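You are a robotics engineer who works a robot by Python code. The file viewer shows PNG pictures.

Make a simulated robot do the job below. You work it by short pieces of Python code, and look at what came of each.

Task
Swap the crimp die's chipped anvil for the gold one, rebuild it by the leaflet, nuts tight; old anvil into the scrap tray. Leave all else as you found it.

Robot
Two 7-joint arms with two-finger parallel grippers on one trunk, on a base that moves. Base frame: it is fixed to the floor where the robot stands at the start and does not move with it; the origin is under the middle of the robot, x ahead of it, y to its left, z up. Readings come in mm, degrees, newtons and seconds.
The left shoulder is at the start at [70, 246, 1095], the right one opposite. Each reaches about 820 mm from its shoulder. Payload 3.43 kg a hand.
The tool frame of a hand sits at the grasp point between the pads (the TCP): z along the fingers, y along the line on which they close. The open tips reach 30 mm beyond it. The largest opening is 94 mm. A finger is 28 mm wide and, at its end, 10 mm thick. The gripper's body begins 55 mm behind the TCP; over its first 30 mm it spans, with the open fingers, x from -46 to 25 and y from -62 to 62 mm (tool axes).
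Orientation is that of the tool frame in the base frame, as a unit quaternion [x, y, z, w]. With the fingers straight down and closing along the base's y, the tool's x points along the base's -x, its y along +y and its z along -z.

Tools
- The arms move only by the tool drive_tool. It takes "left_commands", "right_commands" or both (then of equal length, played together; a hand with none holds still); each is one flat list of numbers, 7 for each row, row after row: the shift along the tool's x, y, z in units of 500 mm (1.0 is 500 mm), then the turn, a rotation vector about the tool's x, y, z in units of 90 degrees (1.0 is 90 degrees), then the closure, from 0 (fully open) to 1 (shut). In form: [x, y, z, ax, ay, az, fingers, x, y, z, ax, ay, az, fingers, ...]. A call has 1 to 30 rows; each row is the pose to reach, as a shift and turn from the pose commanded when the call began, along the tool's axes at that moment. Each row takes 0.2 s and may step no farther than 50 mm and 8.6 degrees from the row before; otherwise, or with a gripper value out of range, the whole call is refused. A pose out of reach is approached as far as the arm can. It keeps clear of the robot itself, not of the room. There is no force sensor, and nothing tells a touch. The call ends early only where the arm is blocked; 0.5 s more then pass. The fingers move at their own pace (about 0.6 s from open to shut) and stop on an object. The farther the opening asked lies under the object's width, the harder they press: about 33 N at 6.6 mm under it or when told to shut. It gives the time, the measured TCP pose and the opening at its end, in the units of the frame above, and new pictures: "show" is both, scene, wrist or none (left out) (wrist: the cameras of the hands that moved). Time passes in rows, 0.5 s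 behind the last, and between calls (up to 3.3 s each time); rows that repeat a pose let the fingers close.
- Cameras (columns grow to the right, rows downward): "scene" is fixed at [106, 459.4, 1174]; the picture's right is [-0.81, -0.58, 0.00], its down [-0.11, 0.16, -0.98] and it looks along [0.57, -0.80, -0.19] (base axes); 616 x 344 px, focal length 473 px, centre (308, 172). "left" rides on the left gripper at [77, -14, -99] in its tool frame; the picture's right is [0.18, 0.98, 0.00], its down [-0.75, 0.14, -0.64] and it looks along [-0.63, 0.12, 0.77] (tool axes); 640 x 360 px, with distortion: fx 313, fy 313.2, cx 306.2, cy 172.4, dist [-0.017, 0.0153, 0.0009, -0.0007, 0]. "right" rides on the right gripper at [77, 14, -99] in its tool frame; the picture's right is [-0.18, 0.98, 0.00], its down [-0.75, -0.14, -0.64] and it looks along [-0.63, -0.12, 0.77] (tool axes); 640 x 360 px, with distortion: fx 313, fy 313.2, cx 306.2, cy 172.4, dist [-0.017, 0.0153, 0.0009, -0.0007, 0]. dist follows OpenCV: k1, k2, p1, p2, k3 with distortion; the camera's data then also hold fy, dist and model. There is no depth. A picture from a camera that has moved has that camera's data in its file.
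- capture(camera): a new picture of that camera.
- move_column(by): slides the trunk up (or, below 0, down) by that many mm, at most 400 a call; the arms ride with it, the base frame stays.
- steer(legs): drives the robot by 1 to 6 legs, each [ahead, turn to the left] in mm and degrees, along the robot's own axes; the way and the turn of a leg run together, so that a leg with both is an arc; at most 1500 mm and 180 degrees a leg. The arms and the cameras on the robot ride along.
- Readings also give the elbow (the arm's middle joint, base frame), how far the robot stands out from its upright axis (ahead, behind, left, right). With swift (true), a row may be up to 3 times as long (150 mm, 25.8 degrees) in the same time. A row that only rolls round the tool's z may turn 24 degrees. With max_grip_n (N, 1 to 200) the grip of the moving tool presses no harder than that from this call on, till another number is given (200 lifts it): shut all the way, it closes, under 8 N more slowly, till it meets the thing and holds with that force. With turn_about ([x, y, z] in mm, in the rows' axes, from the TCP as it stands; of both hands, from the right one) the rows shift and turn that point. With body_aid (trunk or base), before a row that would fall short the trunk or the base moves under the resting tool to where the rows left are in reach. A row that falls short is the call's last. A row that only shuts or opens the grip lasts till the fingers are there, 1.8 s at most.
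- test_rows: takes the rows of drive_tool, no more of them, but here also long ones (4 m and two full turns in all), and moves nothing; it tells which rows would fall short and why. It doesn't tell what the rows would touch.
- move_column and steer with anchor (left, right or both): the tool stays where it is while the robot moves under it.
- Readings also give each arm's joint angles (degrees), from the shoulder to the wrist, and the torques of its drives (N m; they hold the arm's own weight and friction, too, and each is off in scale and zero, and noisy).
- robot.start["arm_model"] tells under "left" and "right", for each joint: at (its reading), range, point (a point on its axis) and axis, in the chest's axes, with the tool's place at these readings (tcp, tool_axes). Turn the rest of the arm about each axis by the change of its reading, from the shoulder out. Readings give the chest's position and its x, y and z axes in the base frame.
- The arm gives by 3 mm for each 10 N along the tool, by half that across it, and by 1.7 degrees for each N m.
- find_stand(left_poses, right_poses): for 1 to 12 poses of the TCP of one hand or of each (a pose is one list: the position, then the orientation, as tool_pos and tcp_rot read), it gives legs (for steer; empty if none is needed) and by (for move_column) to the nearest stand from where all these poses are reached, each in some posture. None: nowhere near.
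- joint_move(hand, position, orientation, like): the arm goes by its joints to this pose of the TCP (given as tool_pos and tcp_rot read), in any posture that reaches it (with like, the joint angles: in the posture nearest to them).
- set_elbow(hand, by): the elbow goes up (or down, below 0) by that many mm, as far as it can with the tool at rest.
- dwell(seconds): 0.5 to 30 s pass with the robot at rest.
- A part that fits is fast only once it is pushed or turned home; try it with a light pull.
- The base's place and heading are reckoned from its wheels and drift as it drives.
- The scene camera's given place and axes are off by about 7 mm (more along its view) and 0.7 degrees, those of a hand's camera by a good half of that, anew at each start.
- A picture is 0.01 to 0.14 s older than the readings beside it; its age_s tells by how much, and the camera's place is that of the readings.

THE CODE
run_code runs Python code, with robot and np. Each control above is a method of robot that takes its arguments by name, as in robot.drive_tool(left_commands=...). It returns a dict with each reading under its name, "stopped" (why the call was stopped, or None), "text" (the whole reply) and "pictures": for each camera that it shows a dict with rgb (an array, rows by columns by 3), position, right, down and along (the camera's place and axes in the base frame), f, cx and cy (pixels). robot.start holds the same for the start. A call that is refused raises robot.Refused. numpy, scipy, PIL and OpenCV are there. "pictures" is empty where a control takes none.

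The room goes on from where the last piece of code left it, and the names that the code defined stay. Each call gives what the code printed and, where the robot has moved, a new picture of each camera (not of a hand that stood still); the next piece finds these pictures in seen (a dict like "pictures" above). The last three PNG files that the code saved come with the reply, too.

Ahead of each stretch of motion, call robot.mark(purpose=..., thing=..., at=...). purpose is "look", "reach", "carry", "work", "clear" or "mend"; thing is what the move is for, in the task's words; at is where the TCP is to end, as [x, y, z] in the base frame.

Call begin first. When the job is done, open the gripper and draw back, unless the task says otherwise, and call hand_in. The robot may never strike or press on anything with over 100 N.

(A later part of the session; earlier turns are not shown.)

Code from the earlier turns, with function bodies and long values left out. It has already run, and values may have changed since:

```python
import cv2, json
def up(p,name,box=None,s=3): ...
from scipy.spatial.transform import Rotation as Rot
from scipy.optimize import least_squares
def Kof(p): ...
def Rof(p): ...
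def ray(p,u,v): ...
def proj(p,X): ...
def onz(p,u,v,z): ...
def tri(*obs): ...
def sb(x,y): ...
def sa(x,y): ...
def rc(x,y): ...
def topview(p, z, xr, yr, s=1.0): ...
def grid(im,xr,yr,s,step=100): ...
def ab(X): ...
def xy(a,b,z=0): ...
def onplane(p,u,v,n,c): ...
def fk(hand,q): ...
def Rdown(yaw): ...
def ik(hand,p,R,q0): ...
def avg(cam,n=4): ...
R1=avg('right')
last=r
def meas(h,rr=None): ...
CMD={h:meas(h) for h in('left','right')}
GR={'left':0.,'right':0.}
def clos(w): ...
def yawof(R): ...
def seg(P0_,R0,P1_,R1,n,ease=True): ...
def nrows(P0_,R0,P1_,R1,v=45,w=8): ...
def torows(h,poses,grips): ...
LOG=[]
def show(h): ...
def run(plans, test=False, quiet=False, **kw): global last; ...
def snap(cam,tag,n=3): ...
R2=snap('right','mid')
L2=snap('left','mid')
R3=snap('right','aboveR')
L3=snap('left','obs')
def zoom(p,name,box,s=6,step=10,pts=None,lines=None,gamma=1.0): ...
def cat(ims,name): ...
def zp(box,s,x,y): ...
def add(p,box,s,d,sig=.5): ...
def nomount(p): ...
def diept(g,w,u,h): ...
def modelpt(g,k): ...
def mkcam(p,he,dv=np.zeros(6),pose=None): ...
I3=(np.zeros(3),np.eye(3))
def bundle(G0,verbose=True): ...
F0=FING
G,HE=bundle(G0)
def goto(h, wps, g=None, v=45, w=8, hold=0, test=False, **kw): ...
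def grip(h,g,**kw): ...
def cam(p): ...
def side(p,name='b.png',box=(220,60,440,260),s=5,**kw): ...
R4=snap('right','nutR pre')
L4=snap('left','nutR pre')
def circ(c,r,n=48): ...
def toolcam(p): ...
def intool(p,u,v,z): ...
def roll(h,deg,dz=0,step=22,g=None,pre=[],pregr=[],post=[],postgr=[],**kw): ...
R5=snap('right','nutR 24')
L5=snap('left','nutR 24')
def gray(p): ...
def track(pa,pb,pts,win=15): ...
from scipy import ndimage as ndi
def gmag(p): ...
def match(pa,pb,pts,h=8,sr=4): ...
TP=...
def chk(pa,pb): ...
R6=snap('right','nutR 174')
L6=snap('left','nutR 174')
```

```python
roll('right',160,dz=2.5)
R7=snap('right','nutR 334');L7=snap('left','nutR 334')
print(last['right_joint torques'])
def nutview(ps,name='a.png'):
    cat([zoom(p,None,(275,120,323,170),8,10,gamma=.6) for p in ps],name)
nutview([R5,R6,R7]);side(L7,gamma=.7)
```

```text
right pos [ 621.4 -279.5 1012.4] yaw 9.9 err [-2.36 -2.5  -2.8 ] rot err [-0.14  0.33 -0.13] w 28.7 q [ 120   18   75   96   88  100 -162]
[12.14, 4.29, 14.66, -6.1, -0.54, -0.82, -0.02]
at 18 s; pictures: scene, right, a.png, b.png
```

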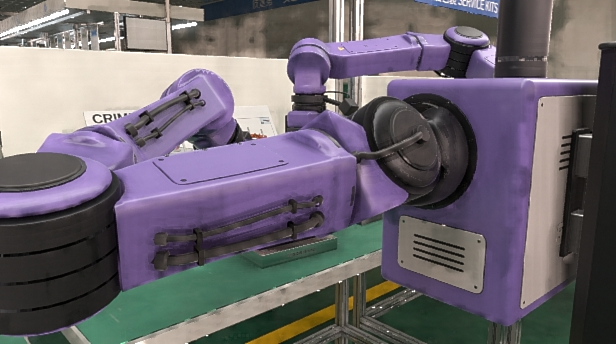

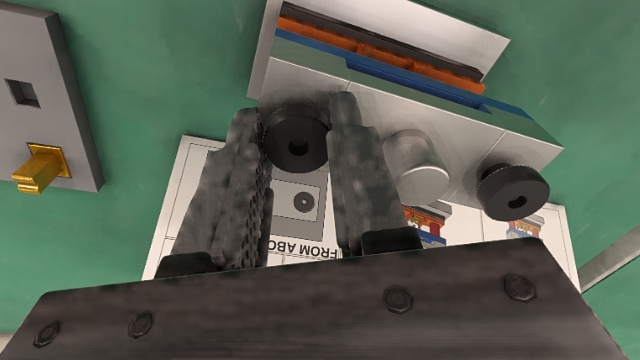

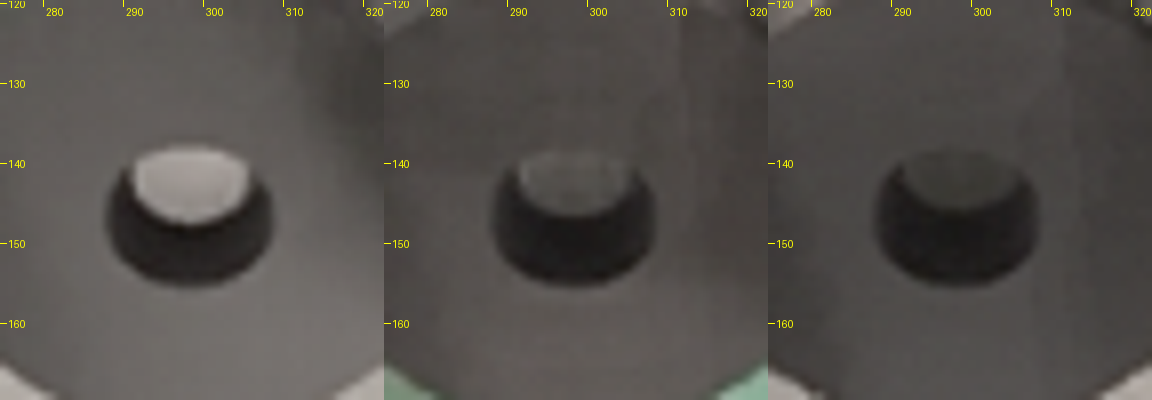

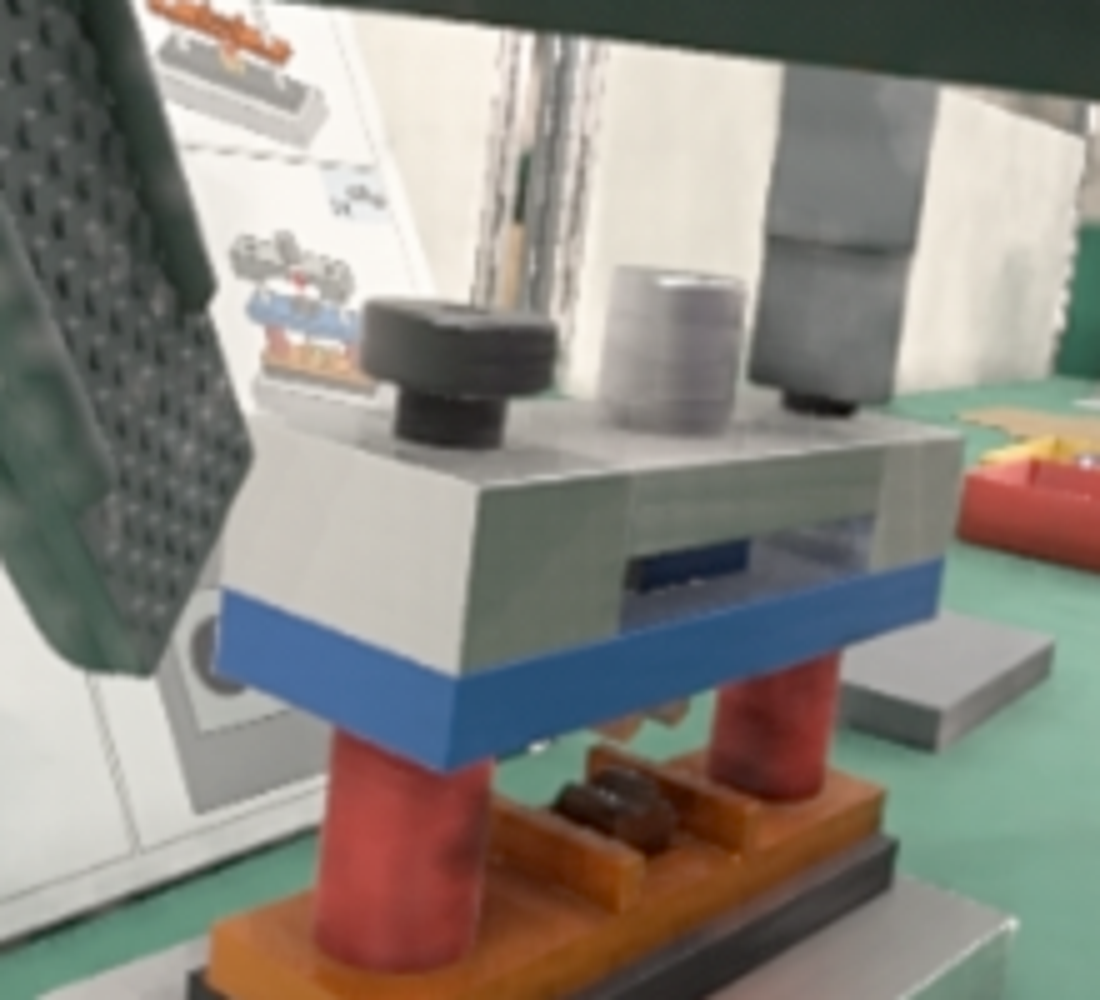

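```python
def Rz(d): return Rot.from_euler('z',d,degrees=True).as_matrix()
def stroke(deg,z0,z1,wopen=40,test=False):
    # open, wind back by -deg to height z0 (cmd), close, turn by deg ending at height z1
    P,R=CMD['right'];n=int(np.ceil(abs(deg)/23.8))
    poses=[(P,R)];gs=[clos(wopen)]
    Pa=np.r_[P[:2],z0];Pb=np.r_[P[:2],z1]
    for i in range(1,n+1): poses.append((P+(Pa-P)*i/n,Rz(-deg*i/n)@R));gs.append(clos(wopen))
    if test: return run({'right':(poses,gs)},test=True)
    run({'right':(poses,gs)},quiet=True)
    a=meas('right')[0]
    P,R=CMD['right'];poses=[(P,R)];gs=[1.]
    for i in range(1,n+1): poses.append((Pa+(Pb-Pa)*min(1,i/n*1.0),Rz(deg*i/n)@R));gs.append(1.)
    print('regrip at',a);run({'right':(poses,gs)});print(last['right_joint torques'])
stroke(332,1013.1,1016.5,test=True)
stroke(332,1013.1,1016.5)
R8=snap('right','nutR 666');L8=snap('left','nutR 666')
nutview([R6,R7,R8]);side(L8,gamma=.7)
```

```text
right hand would fall short: row 9, 10, 11, 12, 13, 14, 15 (row 9: joint 7 at its end (1 is at the shoulder); short by 0.0 mm and 159.0 degrees; another posture of the arm reaches the last pose; with body_aid the robot looks for a place from which the rows are in reach)
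regrip at [ 622.3 -277.  1012.7]
right pos [ 623.2 -278.6 1014.2] yaw 9.8 err [-0.56 -1.6  -2.3 ] rot err [-0.1  -0.12 -0.24] w 28.6 q [ 121   18   75   96   88  100 -162]
[12.41, 2.38, 14.68, -5.16, 0.39, 0.21, -0.03]
at 26 s; pictures: scene, a.png, b.png
```

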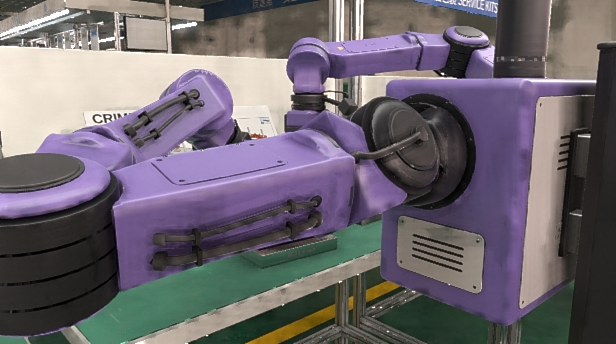

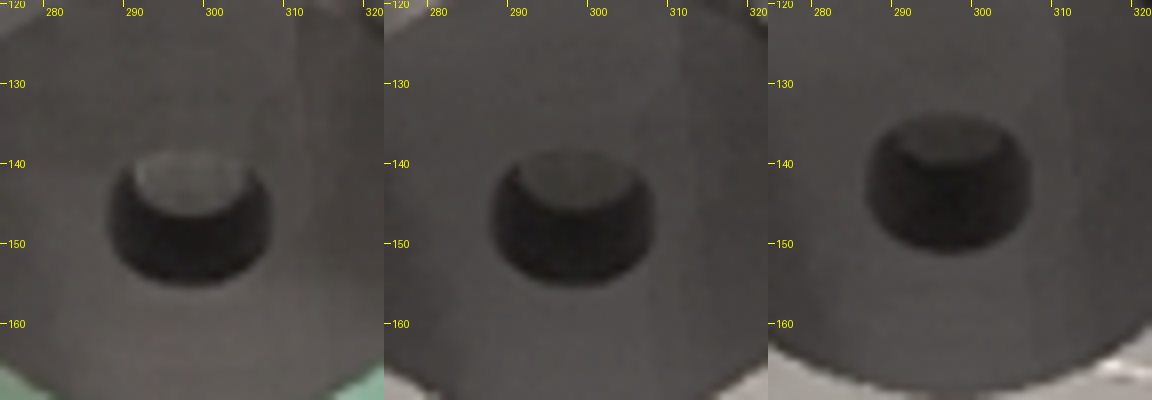

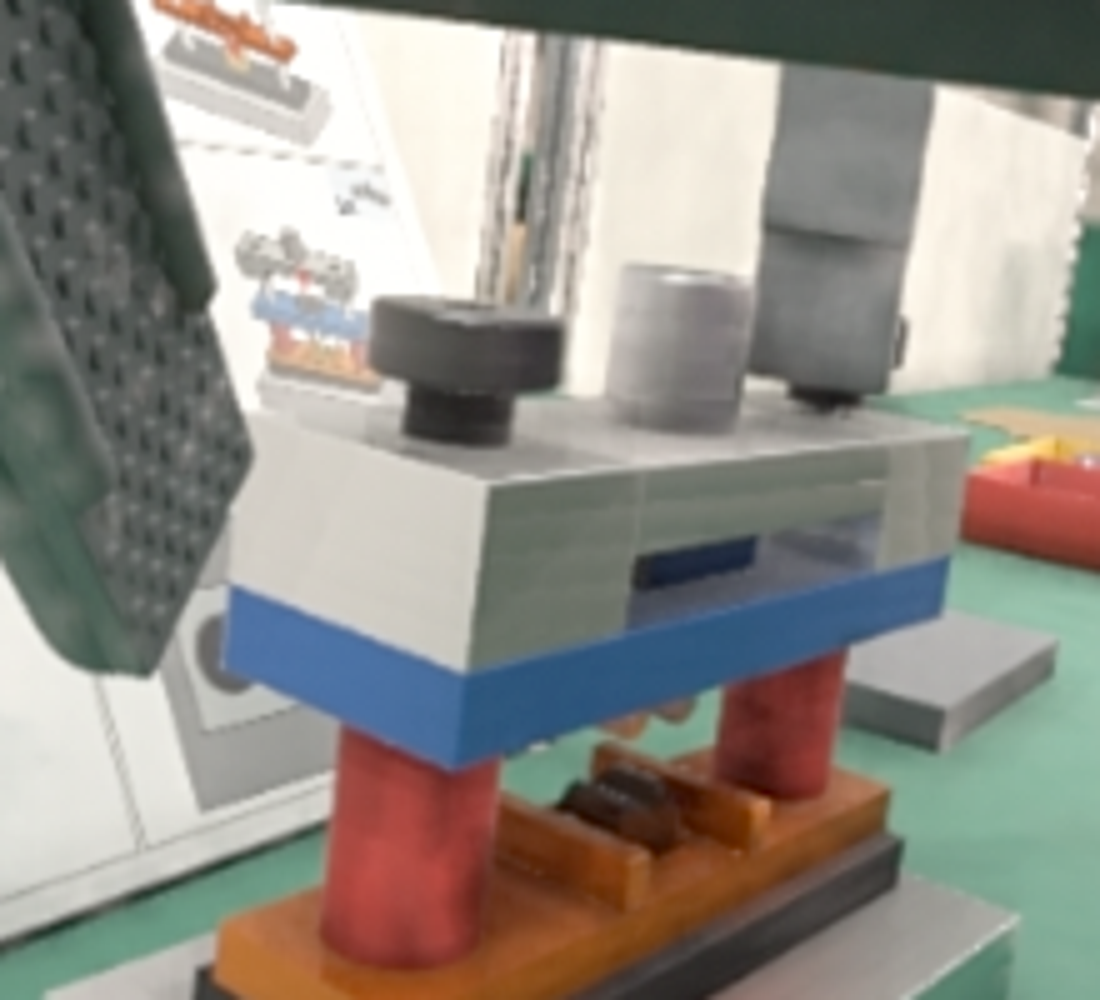

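```python
def stroke(deg,z0,z1,wopen=40,xyc=None):
    P,R=CMD['right'];n=int(np.ceil(abs(deg)/23.8))
    xyc=P[:2] if xyc is None else xyc
    poses=[(P,R)];gs=[clos(wopen)]
    Pa=np.r_[xyc,z0];Pb=np.r_[xyc,z1]
    for i in range(1,n+1): poses.append((P+(Pa-P)*min(1,i/3),Rz(-deg*i/n)@R));gs.append(clos(wopen))
    run({'right':(poses,gs)},quiet=True)
    a=meas('right')[0]
    P,R=CMD['right'];poses=[(P,R)];gs=[1.]
    for i in range(1,n+1): poses.append((Pa+(Pb-Pa)*min(1,i/n*1.0),Rz(deg*i/n)@R));gs.append(1.)
    print('regrip at',a);run({'right':(poses,gs)});print('rise',meas('right')[0][2]-a[2],last['right_joint torques'])
stroke(332,1014.4,1018.9,xyc=np.array([622.6,-278.6]))
R9=snap('right','nutR 998');L9=snap('left','nutR 998')
nutview([R7,R8,R9]);side(L9,gamma=.7)
```

```text
regrip at [ 622.4 -280.  1015.1]
right pos [ 621.2 -279.3 1014.8] yaw 10.1 err [-1.4 -0.7 -4.1] rot err [-0.1  -0.12  0.1 ] w 28.4 q [ 121   18   75   96   88  100 -162]
rise -0.3000000000000682 [13.03, 4.75, 13.42, -5.73, -0.36, 0.15, 0.02]
at 33 s; pictures: scene, a.png, b.png
```

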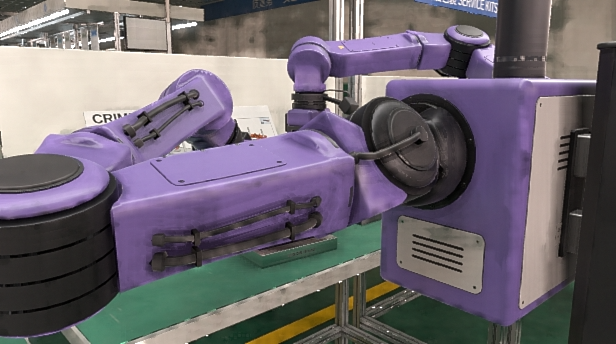

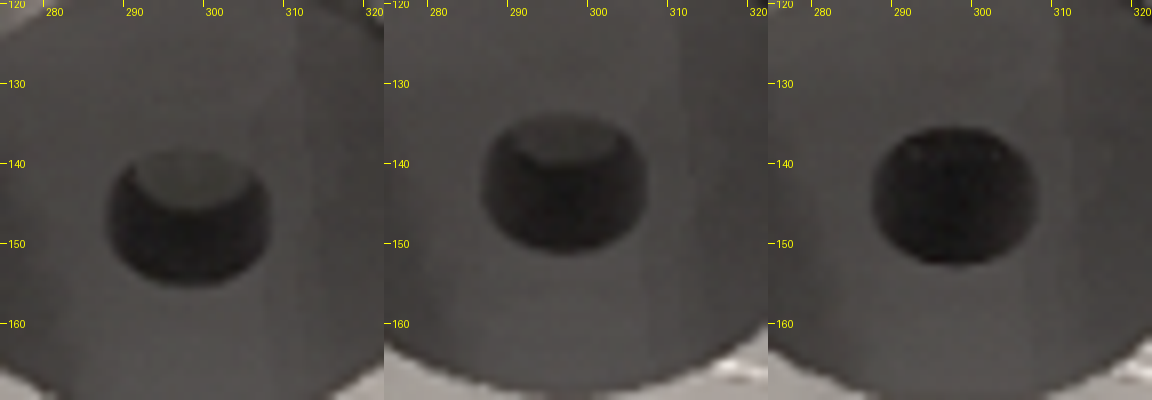

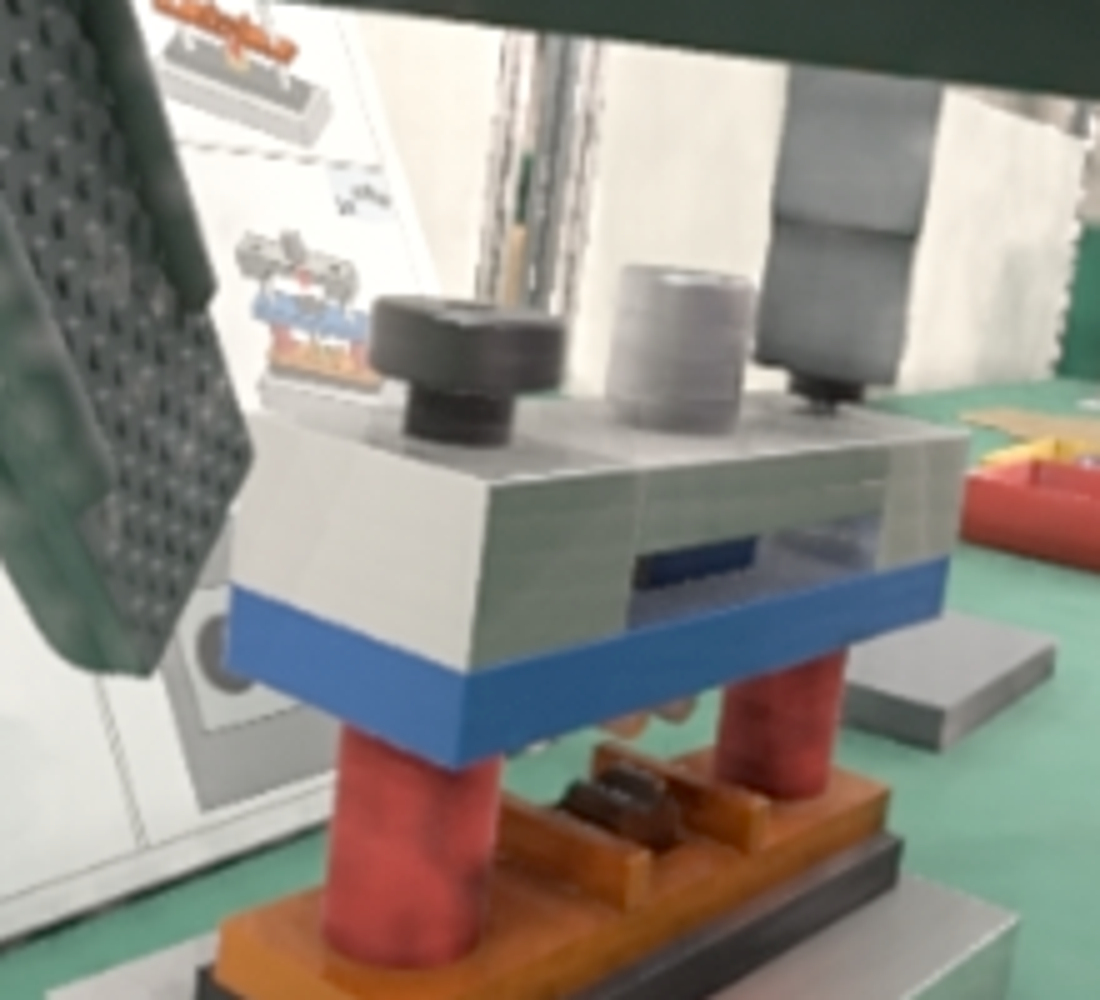

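```python
stroke(332,1015.6,1020.6)
R10=snap('right','nutR 1330');L10=snap('left','nutR 1330')
nutview([R8,R9,R10]);cat([side(p,None,(250,165,310,235),7,gamma=.6) for p in (L8,L9,L10)],'b.png')
```

```text
regrip at [ 620.8 -280.5 1015.8]
right pos [ 621.3 -279.1 1016.5] yaw 10.0 err [-1.3 -0.5 -4.1] rot err [-0.23 -0.02 -0.02] w 28.4 q [ 121   18   75   96   88  100 -162]
rise 0.7000000000000455 [13.23, 4.5, 14.71, -6.91, -0.44, -0.21, 0.04]
at 41 s; pictures: scene, a.png, b.png
```

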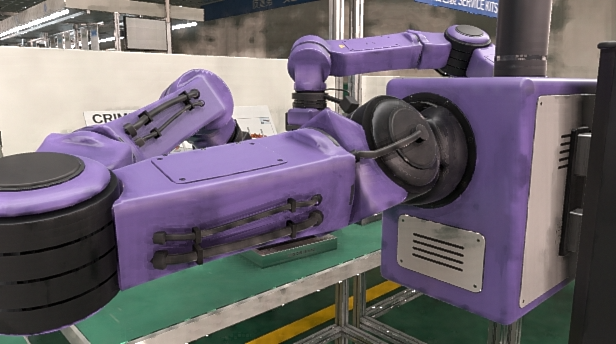

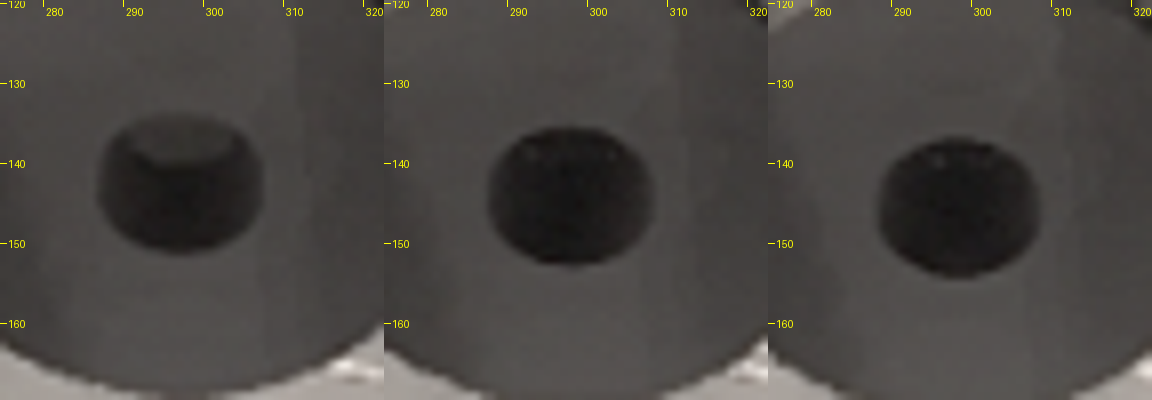

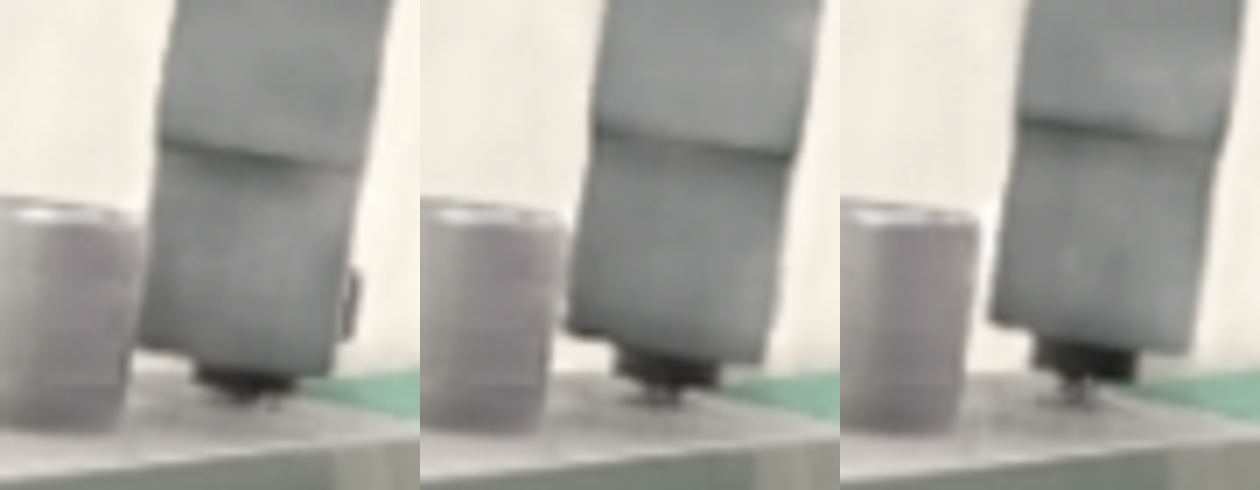

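```python
k=4
for it in range(3):
    z0=1011.5+1.385*k
    stroke(332,z0,z0+5);k+=1
    ez=meas('right')[0][2]-CMD['right'][0][2]
    if ez>-2.2 or last['right_joint torques'][3]>-4.9: print('free?');break
R11=snap('right','nutR k%d'%k);L11=snap('left','nutR k%d'%k)
nutview([R9,R10,R11]);cat([side(p,None,(250,165,310,235),7,gamma=.6) for p in (L9,L10,L11)],'b.png')
```

```text
regrip at [ 621.8 -279.1 1016. ]
right pos [ 620.6 -279.2 1022.4] yaw 9.9 err [-2.   -0.6   0.36] rot err [ 0.34  0.03 -0.13] w 28.1 q [ 121   19   75   96   88  100 -162]
rise 6.399999999999977 [10.55, 2.09, 11.01, -4.66, -0.04, -0.03, 0.03]
free?
at 49 s; pictures: scene, right, a.png, b.png
```

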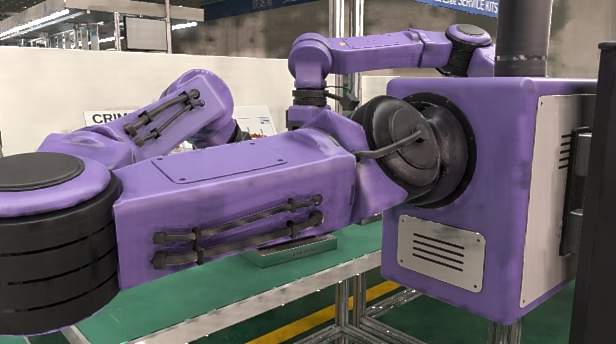

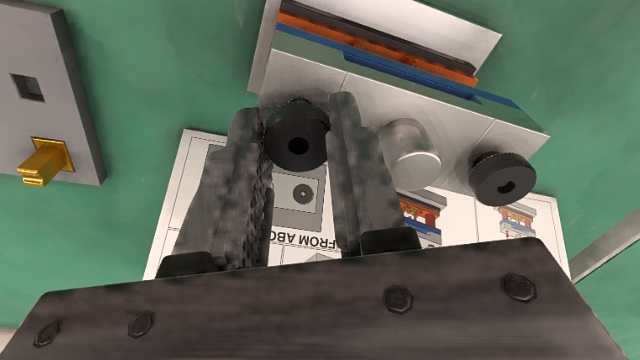

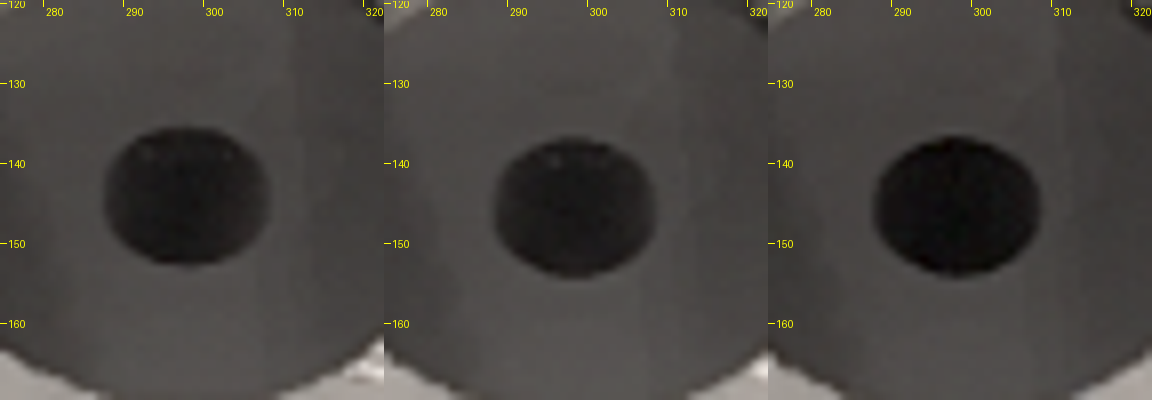

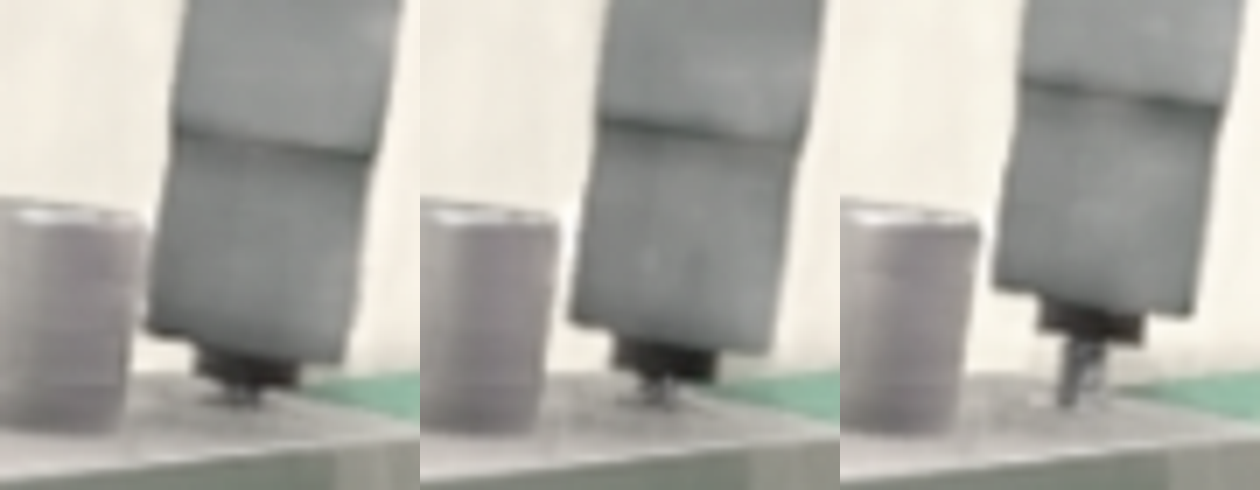

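```python
# ---- edge based model fitting ----
def Bx(x0,x1,y0,y1,z0,z1,fit=True): return dict(t='box',lo=np.array([x0,y0,z0],float),hi=np.array([x1,y1,z1],float),fit=fit)
def Cy(x,y,r,z0,z1,fit=True): return dict(t='cyl',c=np.array([x,y],float),r=r,z0=z0,z1=z1,fit=fit)
def T_(x,y,z,yaw,rx=0,ry=0): return (np.array([x,y,z],float),Rz(yaw)@Rot.from_euler('xy',[rx,ry],degrees=True).as_matrix())
def hits(sol,T,o,X,grow=0.,back=1.2):
    t0,R=T;ol=(o-t0)@R;d=(X-t0)@R-ol;Ln=np.linalg.norm(d,axis=1);d=d/Ln[:,None];d=np.where(np.abs(d)<1e-9,1e-9,d)
    if sol['t']=='box':
        a=(sol['lo']-grow-ol)/d;b=(sol['hi']+grow-ol)/d
        tn=np.minimum(a,b).max(1);tf=np.maximum(a,b).min(1)
    else:
        a=(sol['z0']-grow-ol[2])/d[:,2];b=(sol['z1']+grow-ol[2])/d[:,2]
        oc=ol[:2]-sol['c'];A=(d[:,:2]**2).sum(1);B=d[:,:2]@oc;Cc=oc@oc-(sol['r']+grow)**2;D=B*B-A*Cc
        sq=np.sqrt(np.maximum(D,0));tn=np.maximum(np.minimum(a,b),(-B-sq)/A);tf=np.minimum(np.maximum(a,b),(-B+sq)/A);tf=np.where(D>0,tf,-1e9)
    return (tn<tf)&(tf>0)&(tn<Ln-back)
def samples(sol,T,o,ds=2.5):
    # returns local points and tangents
    Pn=[];Tn=[];ol=(o-T[0])@T[1]
    if sol['t']=='box':
        lo,hi=sol['lo'],sol['hi']
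        for ax in range(3):
            i,j=[k for k in range(3) if k!=ax];n=max(1,int((hi[ax]-lo[ax]-2)/ds))
            for a in(lo[i],hi[i]):
                for b in(lo[j],hi[j]):
                    for s in (np.arange(n)+.5)/n:
                        p=np.zeros(3);p[ax]=lo[ax]+1+(hi[ax]-lo[ax]-2)*s;p[i]=a;p[j]=b;Pn.append(p);Tn.append(np.eye(3)[ax])
    else:
        c,r=sol['c'],sol['r'];n=max(12,int(2*np.pi*r/ds*1.5))
        for z in(sol['z0'],sol['z1']):
            for a in np.arange(n)*2*np.pi/n: Pn.append([c[0]+r*np.cos(a),c[1]+r*np.sin(a),z]);Tn.append([-np.sin(a),np.cos(a),0])
        v=ol[:2]-c;D=np.linalg.norm(v)
        if D>r*1.2:
            a0=np.arctan2(v[1],v[0]);da=np.arccos(r/D);n=max(1,int((sol['z1']-sol['z0'])/ds))
            for a in(a0-da,a0+da):
                for s in (np.arange(n)+.5)/n: Pn.append([c[0]+r*np.cos(a),c[1]+r*np.sin(a),sol['z0']+(sol['z1']-sol['z0'])*s]);Tn.append([0,0,1])
    return np.array(Pn,float),np.array(Tn,float)
def handsol(w):
    return [Bx(-15.5,15.5,w/2-1,w/2+12,0,31.5,0),Bx(-15.5,15.5,-w/2-12,-w/2+1,0,31.5,0),Bx(-17,17,w/2-1,w/2+22,-56,3,0),Bx(-17,17,-w/2-22,-w/2+1,-56,3,0),Bx(-46,27,-64,64,-72,-53,0)]
def prep(p):
    if 'sq' not in p: p['sq']=ndi.gaussian_filter((p['rgb'].astype(np.float32)/255)**.7*255,(.5,.5,0))
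    return p['sq']
def findedges(p,c,parts,occ,sr=3,thr=5,ds=2.5):
    # parts: list of (solids,T); occ: same, only occluding
    o=c['position'];img=prep(p);out=[]
    for ip,(sols,T) in enumerate(parts):
        Pl=[];Tl=[]
        for s in sols:
            if s['fit']:
                a,b=samples(s,T,o,ds);Pl.append(a);Tl.append(b)
        if not Pl: out.append(None);continue
        Pl=np.concatenate(Pl);Tl=np.concatenate(Tl);X=Pl@T[1].T+T[0];ok=((X-o)@c['along'])>30
        for sols2,T2 in parts+occ:
            for s in sols2:
                if not s.get('hole'): ok&=~hits(s,T2,o,X,grow=-.15,back=.3)
        Pl,Tl,X=Pl[ok],Tl[ok],X[ok]
        if len(X)==0: out.append(None);continue
        uv=proj(c,X);t=proj(c,X+Tl@T[1].T*.5)-uv;tl=np.linalg.norm(t,axis=1);t/=tl[:,None];n=np.c_[-t[:,1],t[:,0]]
        ok=(uv[:,0]>5)&(uv[:,0]<634)&(uv[:,1]>5)&(uv[:,1]<354)&(tl>.1)
        Pl,uv,n,t=Pl[ok],uv[ok],n[ok],t[ok]
        if len(uv)==0: out.append(None);continue
        ss=np.arange(-sr-1,sr+1.01,.25);prof=0
        for k in(-1,0,1):
            q=uv[:,None]+ss[None,:,None]*n[:,None]+k*t[:,None]
            prof=prof+np.stack([ndi.map_coordinates(img[...,ch],[q[...,1],q[...,0]],order=1,mode='nearest') for ch in range(3)],-1)/3
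        g=np.linalg.norm(prof[:,8:]-prof[:,:-8],axis=2)/2;s2=ss[4:-4];g=ndi.gaussian_filter1d(g,1.5,axis=1,mode='nearest')
        i=g.argmax(1);ok=(i>0)&(i<g.shape[1]-1)&(g.max(1)>thr);i=np.clip(i,1,g.shape[1]-2);ar=np.arange(len(i))
        a,b,cc=g[ar,i-1],g[ar,i],g[ar,i+1];off=s2[i]+.25*.5*(a-cc)/np.minimum(a-2*b+cc,-1e-6)
        out.append((Pl[ok],(uv+off[:,None]*n)[ok],n[ok]))
    return out
def fproj(c,X):
    q=(X-c['position'])@np.array([c['right'],c['down'],c['along']]).T;x=q[:,0]/q[:,2];y=q[:,1]/q[:,2]
    k1,k2,p1,p2,k3=c['dist'];r2=x*x+y*y;f=1+k1*r2+k2*r2*r2
    return np.c_[(x*f+2*p1*x*y+p2*(r2+2*x*x))*c['f']+c['cx'],(y*f+p1*(r2+2*y*y)+2*p2*x*y)*c['fy']+c['cy']]
def eres(c,T,e): return ((fproj(c,e[0]@T[1].T+T[0])-e[1])*e[2]).sum(1)
def drawfit(p,c,parts,E,name,box,s=4,gamma=.7):
    pts=[];ls=[]
    for (sols,T),e in zip(parts,E):
        if e is None or len(e[0])==0: continue
        uv=fproj(c,e[0]@T[1].T+T[0]);t=np.c_[e[2][:,1],-e[2][:,0]]
        ls+=[[tuple(a-.8*b),tuple(a+.8*b)] for a,b in zip(uv,t)]
    return zoom(p,name,box,s,20,lines=ls,gamma=gamma)
# die frame: x=depth(w), y=long axis(u, left), z up from table
SOL={'base':[Bx(-50,50,-85,85,0,24)],'black':[Bx(-25,25,-75,75,0,12)],'org':[Bx(-20,20,-75,75,0,10),Bx(-20,20,19,25,10,18,0),Bx(-20,20,-25,-19,10,18,0)],
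 'spr':[Cy(0,0,13,0,40)],'blue':[Bx(-25,25,-75,75,0,14)],'top':[Bx(-25,25,-75,75,0,26),Cy(0,0,13,26,54,0)],'nut':[Cy(0,0,8,0,10,0),Cy(0,0,14.7,10,20,0)],'blk':[Bx(-85,85,-65,65,0,15)]}
HH={'base':0,'black':24,'org':36,'blue':86,'top':100}
def dieT(d,w=0,u=0,h=0,dyaw=0):
    R=Rz(d[3]);return (np.array(d[:3])+R@[w,u,h],Rz(d[3]+dyaw))
def fullparts(d,b):
    return [(SOL[k],dieT(d,h=h)) for k,h in HH.items()]+[(SOL['spr'],dieT(d,0,s*55,46)) for s in(1,-1)]+[(SOL['nut'],dieT(d,0,s*55,126)) for s in(1,-1)]+[(SOL['blk'],T_(b[0],b[1],d[2],b[2]))]
def occs(p,Rt=None):
    o=[(handsol(p['w']),p['tcp'])]
    return o
CV=[R1,R2,R3,R4,R5,R6,R7,R8,R9,R10,R11,L2,L3]
D=np.array([G['cx'],G['cy'],G['z0'],G['yaw']]);BK=np.array([G['bx'],G['by'],G['byaw']])
FL=[(94,1,-1,(198.3,85.3)),(94,1,1,(409.9,124.1)),(94,-1,1,(389.1,167.9))]
FR_=F0+[(28.7,1,-1,(255.8,107.2)),(28.7,1,1,(329.0,93.5)),(41.9,1,-1,(241.2,109.2))]
x=np.r_[D,BK,HE['left'],HE['right'],13.3,30,1,np.zeros(6*len(CV))]
def un(x): return x[:4],x[4:7],{'left':x[7:13],'right':x[13:19]},x[19:22],x[22:].reshape(-1,6)
for it,sr in enumerate((4,3,2,2)):
    d,b,he,fg,dv=un(x);parts=fullparts(d,b)
    EE=[findedges(v,mkcam(v,he[v['cam']],dv[i]),parts,occs(v),sr=sr) for i,v in enumerate(CV)]
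    def f(x):
        d,b,he,fg,dv=un(x);parts=fullparts(d,b);res=[]
        for i,v in enumerate(CV):
            c=mkcam(v,he[v['cam']],dv[i])
            res+=[eres(c,T,e)/.5 for (s,T),e in zip(parts,EE[i]) if e is not None]
        res=np.concatenate(res);res=np.sign(res)*np.sqrt(np.log1p(res**2))*.35;res=[res]
        for cv_,FF in((R1,FR_),(L3,FL)):
            ct=mkcam(cv_,he[cv_['cam']],pose=I3)
            res.append((fproj(ct,np.array([[sx*fg[0],sy*(w+fg[2])/2,fg[1]] for w,sx,sy,uv in FF]))-np.array([q[3] for q in FF])).ravel()/.8)
        res+=[he[c]/np.array([5,5,6,.4,.4,.4]) for c in he]+[(dv/np.array([.7,.7,.7,.15,.15,.15])).ravel(),[(fg[1]-30)/.5]]
        return np.concatenate(res)
    s=least_squares(f,x,max_nfev=15);x=s.x
d,b,he,fg,dv=un(x);sd=np.sqrt(np.diag(np.linalg.inv(s.jac.T@s.jac)))
print(d,b,he,fg);print(sd[:22]);print(dv)
parts=fullparts(d,b)
for i,v in enumerate(CV):
    c=mkcam(v,he[v['cam']],dv[i]);print(v['tag'],[None if e is None or len(e[0])==0 else (len(e[0]),round(float(np.median(np.abs(eres(c,T,e)))),2)) for (s_,T),e in zip(parts,EE[i])])
drawfit(R11,mkcam(R11,he['right'],dv[10]),parts,EE[10],'a.png',(230,0,570,220))
drawfit(L3,mkcam(L3,he['left'],dv[12]),parts,EE[12],'b.png',(220,0,440,210),5);
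```

```text
[ 638.38 -226.93  849.4   -18.2 ] [ 671.85 -538.8   -12.22] {'left': array([-0.01,  1.11,  2.08,  0.29,  0.25, -0.7 ]), 'right': array([-3.89,  1.04, 11.28, -0.44, -0.34, -0.29])} [13.47 29.85  2.07]
[0.29 0.23 0.59 0.1  0.51 0.29 0.11 0.42 0.45 0.62 0.12 0.12 0.13 0.28 0.21 0.59 0.05 0.05 0.1  0.14 0.47 0.31]
[[-0.17 -0.63 -0.27 -0.12  0.08  0.02]
 [-0.27  0.46  0.08  0.1   0.07  0.05]
 [ 0.52 -0.03  0.38  0.02 -0.07  0.02]
 [-0.33  0.9   0.19 -0.03  0.03  0.02]
 [-0.1   0.75  0.53 -0.06  0.06  0.06]
 [-0.21 -1.2   0.13  0.11 -0.    0.05]
 [-0.3   0.09 -0.36  0.02 -0.09 -0.03]
 [-0.08 -0.37 -1.02  0.04 -0.02  0.04]
 [ 0.49 -0.08  0.29  0.08 -0.02 -0.14]
 [-0.64 -0.39  0.32  0.09 -0.03 -0.03]
 [ 0.22 -0.55 -0.6   0.01 -0.1   0.06]
 [-0.04  0.58 -0.42  0.01 -0.01  0.04]
 [ 0.91  0.48  0.75  0.03  0.05  0.04]]
stand [(16, 0.62), None, None, None, None, None, None, None, None, (312, 0.19)]
mid [(133, 0.18), (168, 0.32), (59, 0.19), (100, 0.45), (90, 0.26), None, (30, 0.17), None, None, (202, 0.09)]
aboveR [(68, 0.11), (73, 0.19), (10, 0.17), (57, 0.19), (122, 0.1), None, (5, 0.16), None, None, None]
nutR pre [(149, 0.25), (82, 0.09), (63, 0.38), (95, 0.1), (92, 0.14), None, (5, 0.19), None, None, (3, 0.23)]
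nutR 24 [(71, 0.21), (87, 0.21), (49, 0.23), (46, 0.18), (72, 0.13), None, (13, 0.59), None, None, None]
nutR 174 [(20, 0.53), (22, 0.13), (20, 0.27), (46, 0.15), (53, 0.18), None, None, None, None, (170, 0.26)]
nutR 334 [(74, 0.21), (156, 0.18), (138, 0.25), (129, 0.15), (150, 0.2), None, None, None, None, (182, 0.19)]
nutR 666 [(68, 0.2), (114, 0.2), (112, 0.3), (127, 0.16), (160, 0.22), None, None, None, None, (172, 0.2)]
nutR 998 [(71, 0.23), (147, 0.19), (139, 0.24), (131, 0.18), (152, 0.16), None, None, None, None, (178, 0.2)]
nutR 1330 [(72, 0.24), (151, 0.22), (135, 0.31), (132, 0.23), (153, 0.19), None, None, None, None, (189, 0.2)]
nutR k5 [(70, 0.2), (146, 0.39), (127, 0.36), (139, 0.3), (155, 0.25), None, None, None, None, (182, 0.18)]
mid [(38, 0.3), (56, 0.31), (69, 0.31), (154, 0.33), (187, 0.19), (13, 0.53), (3, 0.66), None, None, (155, 0.16)]
obs [(189, 0.32), (159, 0.43), (166, 0.19), (158, 0.31), (189, 0.25), (50, 0.3), (41, 0.48), None, None, (113, 0.2)]
at 49 s; pictures: a.png, b.png
```

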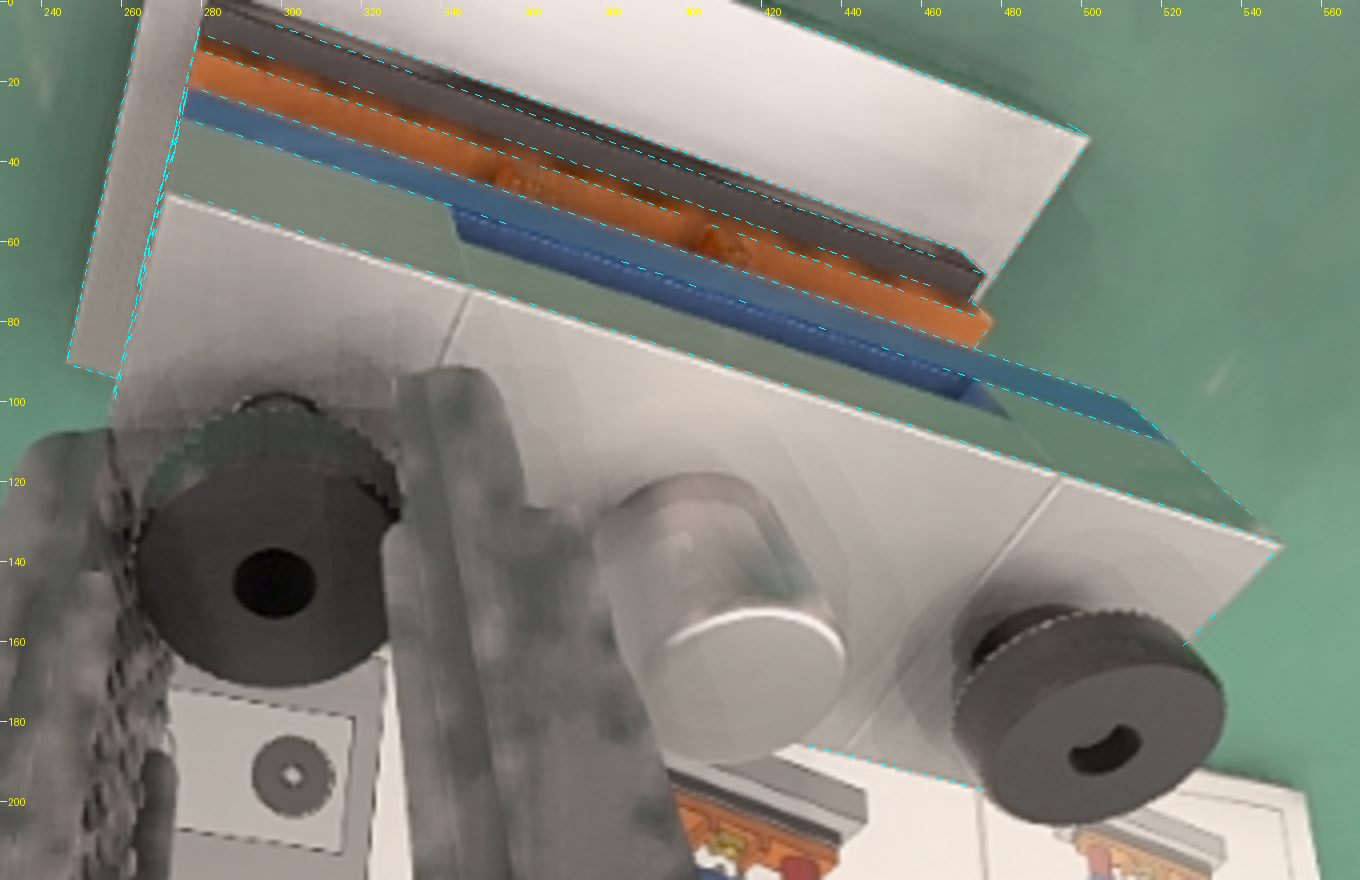

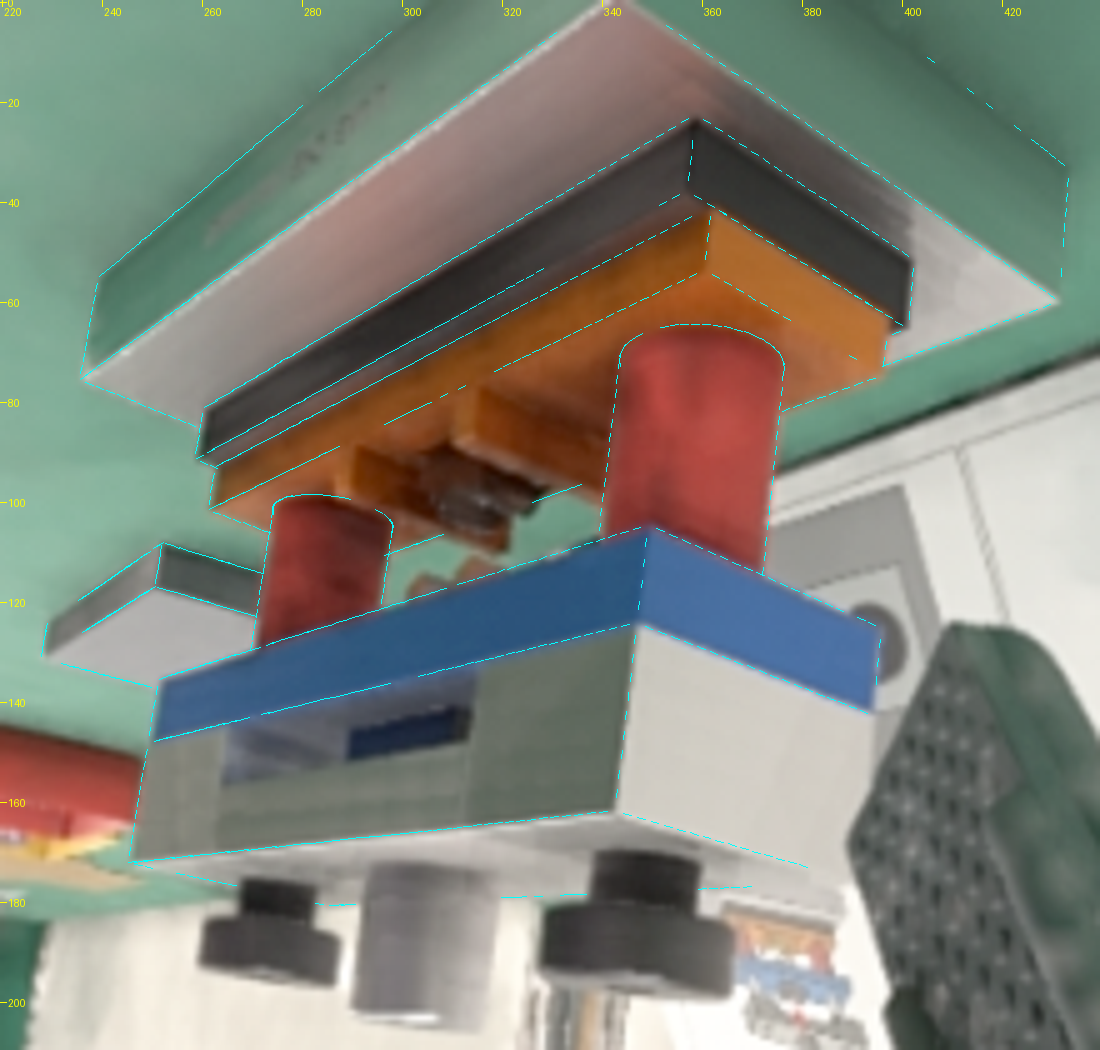

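```python
D,BK,HE=d.copy(),b.copy(),{k:v.copy() for k,v in he.items()}
for i,v in enumerate(CV): v['dv']=dv[i]
OFF=np.array([-1.4,-.9,-.4])
YAW=370.0  # unwrapped yaw of the right hand
def path(pts,rad=25):
    pts=[np.array(p,float) for p in pts];out=[pts[0]]
    for i in range(1,len(pts)-1):
        a,b,c=pts[i-1],pts[i],pts[i+1];ra=min(rad,np.linalg.norm(b-a)*(.95 if i==1 else .5));rc_=min(rad*2,np.linalg.norm(c-b)*(.95 if i==len(pts)-2 else .5))
        rr=min(ra,rc_)
        p0=b+(a-b)/np.linalg.norm(a-b)*rr;p2=b+(c-b)/np.linalg.norm(c-b)*rr
        out+=[(1-t)**2*p0+2*t*(1-t)*b+t*t*p2 for t in np.linspace(0,1,12)]
    out.append(pts[-1]);out=np.array(out);s=np.r_[0,np.cumsum(np.linalg.norm(np.diff(out,axis=0),axis=1))]
    return out,s
def fly(pts,yaw=None,g=None,v0=12,v1=10,vmax=44,acc=12,rad=25,yspan=None,gspan=(0,.6),wmax=8.3,pre=None,post=None,test=False,**kw):
    # pts in the measured frame; yaw unwrapped; yspan=(s_from_start, s_before_end) in mm
    global YAW
    P,R=CMD['right'];pl,s=path([P]+[np.array(p,float)-OFF for p in pts],rad);Lp=s[-1]
    y0=YAW;y1=YAW if yaw is None else yaw;sa_,sb_=yspan or (0,0);sb_=Lp-sb_
    ss=np.linspace(0,Lp,600);v=np.minimum(vmax,np.minimum(np.sqrt(v0**2*.5+2*acc*ss),np.sqrt(v1**2*.5+2*acc*(Lp-ss))))
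    if y1!=y0: v=np.where((ss>=sa_-1)&(ss<=sb_+1),np.minimum(v,wmax*(sb_-sa_)/abs(y1-y0)*.98),v)
    t=np.r_[0,np.cumsum(np.diff(ss)/v[1:])];n=max(1,int(np.ceil(t[-1])));si=np.interp(np.arange(1,n+1)/n*t[-1],t,ss)
    poses=[];gs=[];g0=GR['right'];g1=g0 if g is None else g
    if pre is not None: poses.append((P,R));gs.append(pre);g0=pre;g1=g0 if g is None else g
    for q in si:
        f=np.clip((q-sa_)/max(sb_-sa_,1e-6),0,1)
        poses.append((np.array([np.interp(q,s,pl[:,k]) for k in range(3)]),Rdown(y0+(y1-y0)*f)))
        gs.append(g0+(g1-g0)*np.clip((q/Lp-gspan[0])/(gspan[1]-gspan[0]),0,1))
    if post is not None: poses.append(poses[-1]);gs.append(post)
    if test: return run({'right':(poses,gs)},test=True)
    for i in range(0,len(poses),30): rr=run({'right':(poses[i:i+30],gs[i:i+30])},**kw)
    YAW=y1;return rr
def blk(x,y,h=15): return np.array([BK[0],BK[1],D[2]+h])+Rz(BK[2])@[x,y,0]
print(yawof(CMD['right'][1]))
NP={'R':blk(-55,-38),'L':blk(0,-38)}
P=CMD['right'][0]+OFF
robot.mark(purpose="carry",thing="right nut",at=list(NP['R']+[0,0,35.5]))
try:
    fly([np.r_[P[:2],1062],NP['R']+[0,0,110],NP['R']+[0,0,35.2]],yaw=215,yspan=(25,30),wmax=18,v1=6)
except robot.Refused as e: print('refused',e)
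```

```text
9.999999999999991
refused row 3 steps farther than a row can; nothing moved
at 49 s; pictures: scene
```

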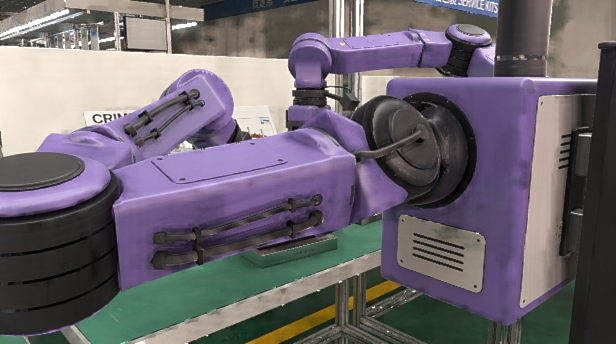

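```python
fly([np.r_[P[:2],1062],NP['R']+[0,0,110],NP['R']+[0,0,35.2]],yaw=215,yspan=(25,25),v1=6)
print(last['right_joint torques'])
R12=snap('right','nutR parked');zoom(R12,'a.png',(200,40,420,240),5,20,gamma=.7);
```

```text
right pos [ 610.4 -564.2  900.9] yaw -144.8 err [-1.06 -0.8   0.9 ] rot err [-0.03  0.11  0.17] w 28.1 q [113  58  61 104  71  94 -35]
[8.44, -3.66, 9.66, -1.06, 0.14, -0.08, 0.06]
at 54 s; pictures: scene, right, a.png
```

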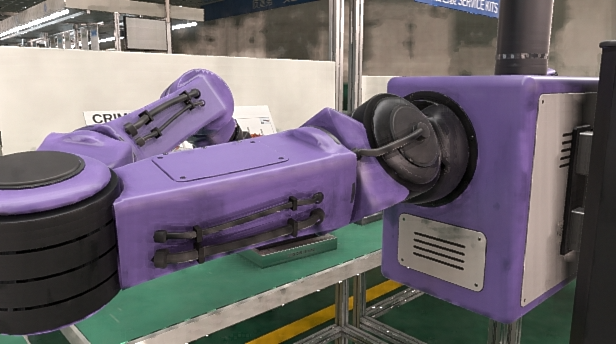

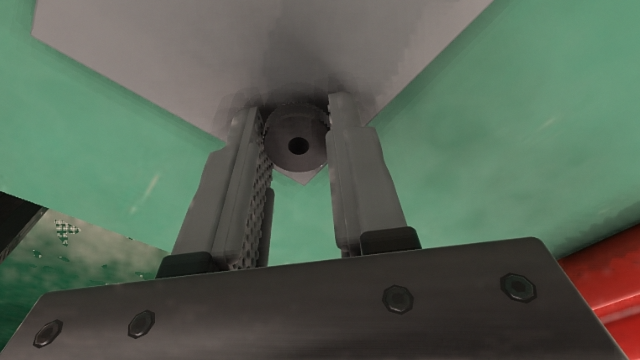

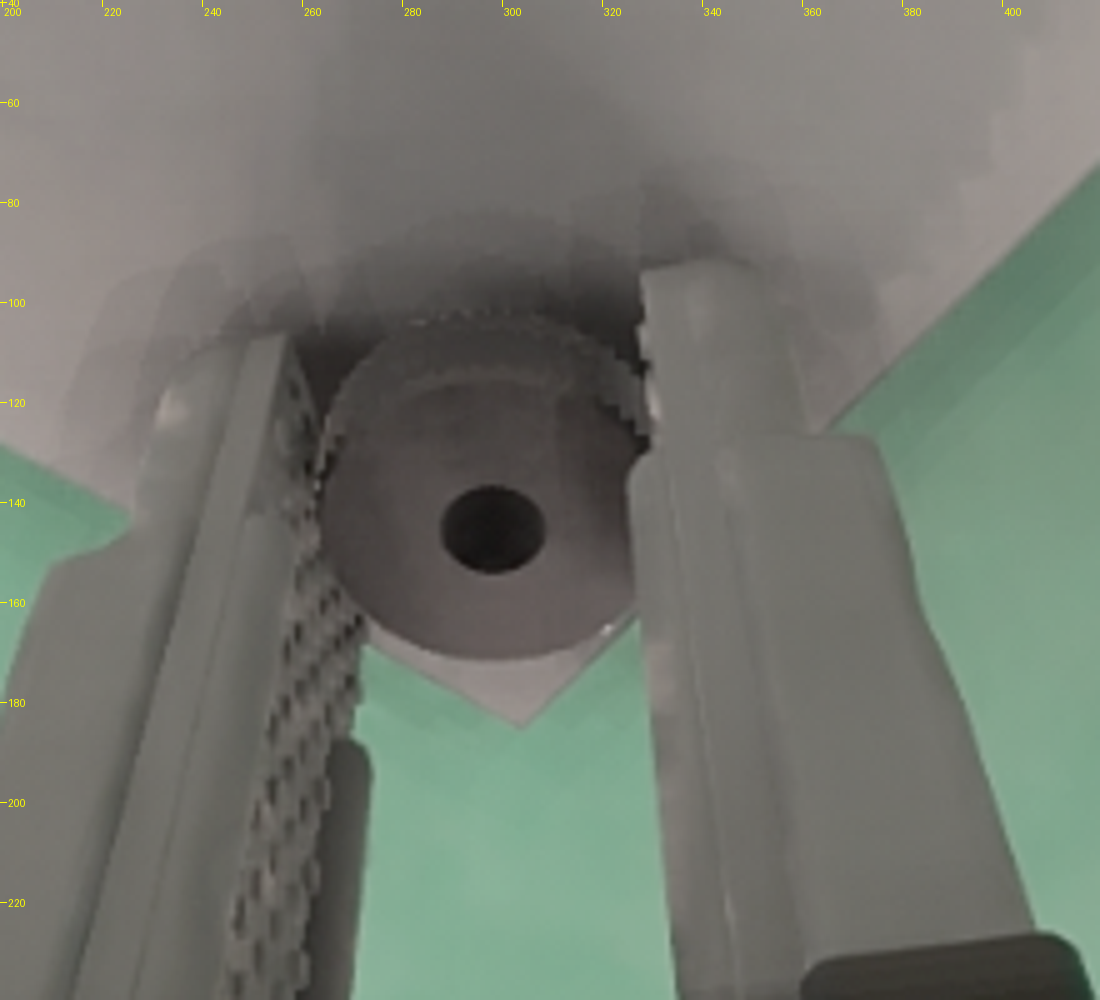

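```python
PARK={'nutR':(CMD['right'][0]+OFF,YAW)}
def die(w=0,u=0,h=0): return dieT(D,w,u,h)[0]
nL=die(0,55,146)
robot.mark(purpose="clear",thing="right nut",at=list(PARK['nutR'][0]+[0,0,40]))
grip('right',clos(42),quiet=True)
R12b=snap('right','nutR released')
robot.mark(purpose="reach",thing="left nut",at=list(nL+[0,0,16]))
P=CMD['right'][0]+OFF
fly([P+[0,0,110],die(0,-90,225),nL+[0,0,75],nL+[0,0,16]],yaw=36,yspan=(25,30),v1=7)
R13=snap('right','nutL pre');L13=snap('left','nutL pre')
roll('right',170,test=True)
cat([zoom(p,None,(240,90,360,190),5,20,gamma=.7) for p in(R12b,R13)],'a.png');side(L13,gamma=.7);
```

```text
right pos [ 655.1 -174.  1012.6] yaw 36.1 err [-1.86 -0.22  0.8 ] rot err [-0.15 -0.29  0.11] w 42.5 q [108  -2  87  74  72 112 170]
every row is in reach
at 60 s; pictures: scene, right, a.png, b.png
```

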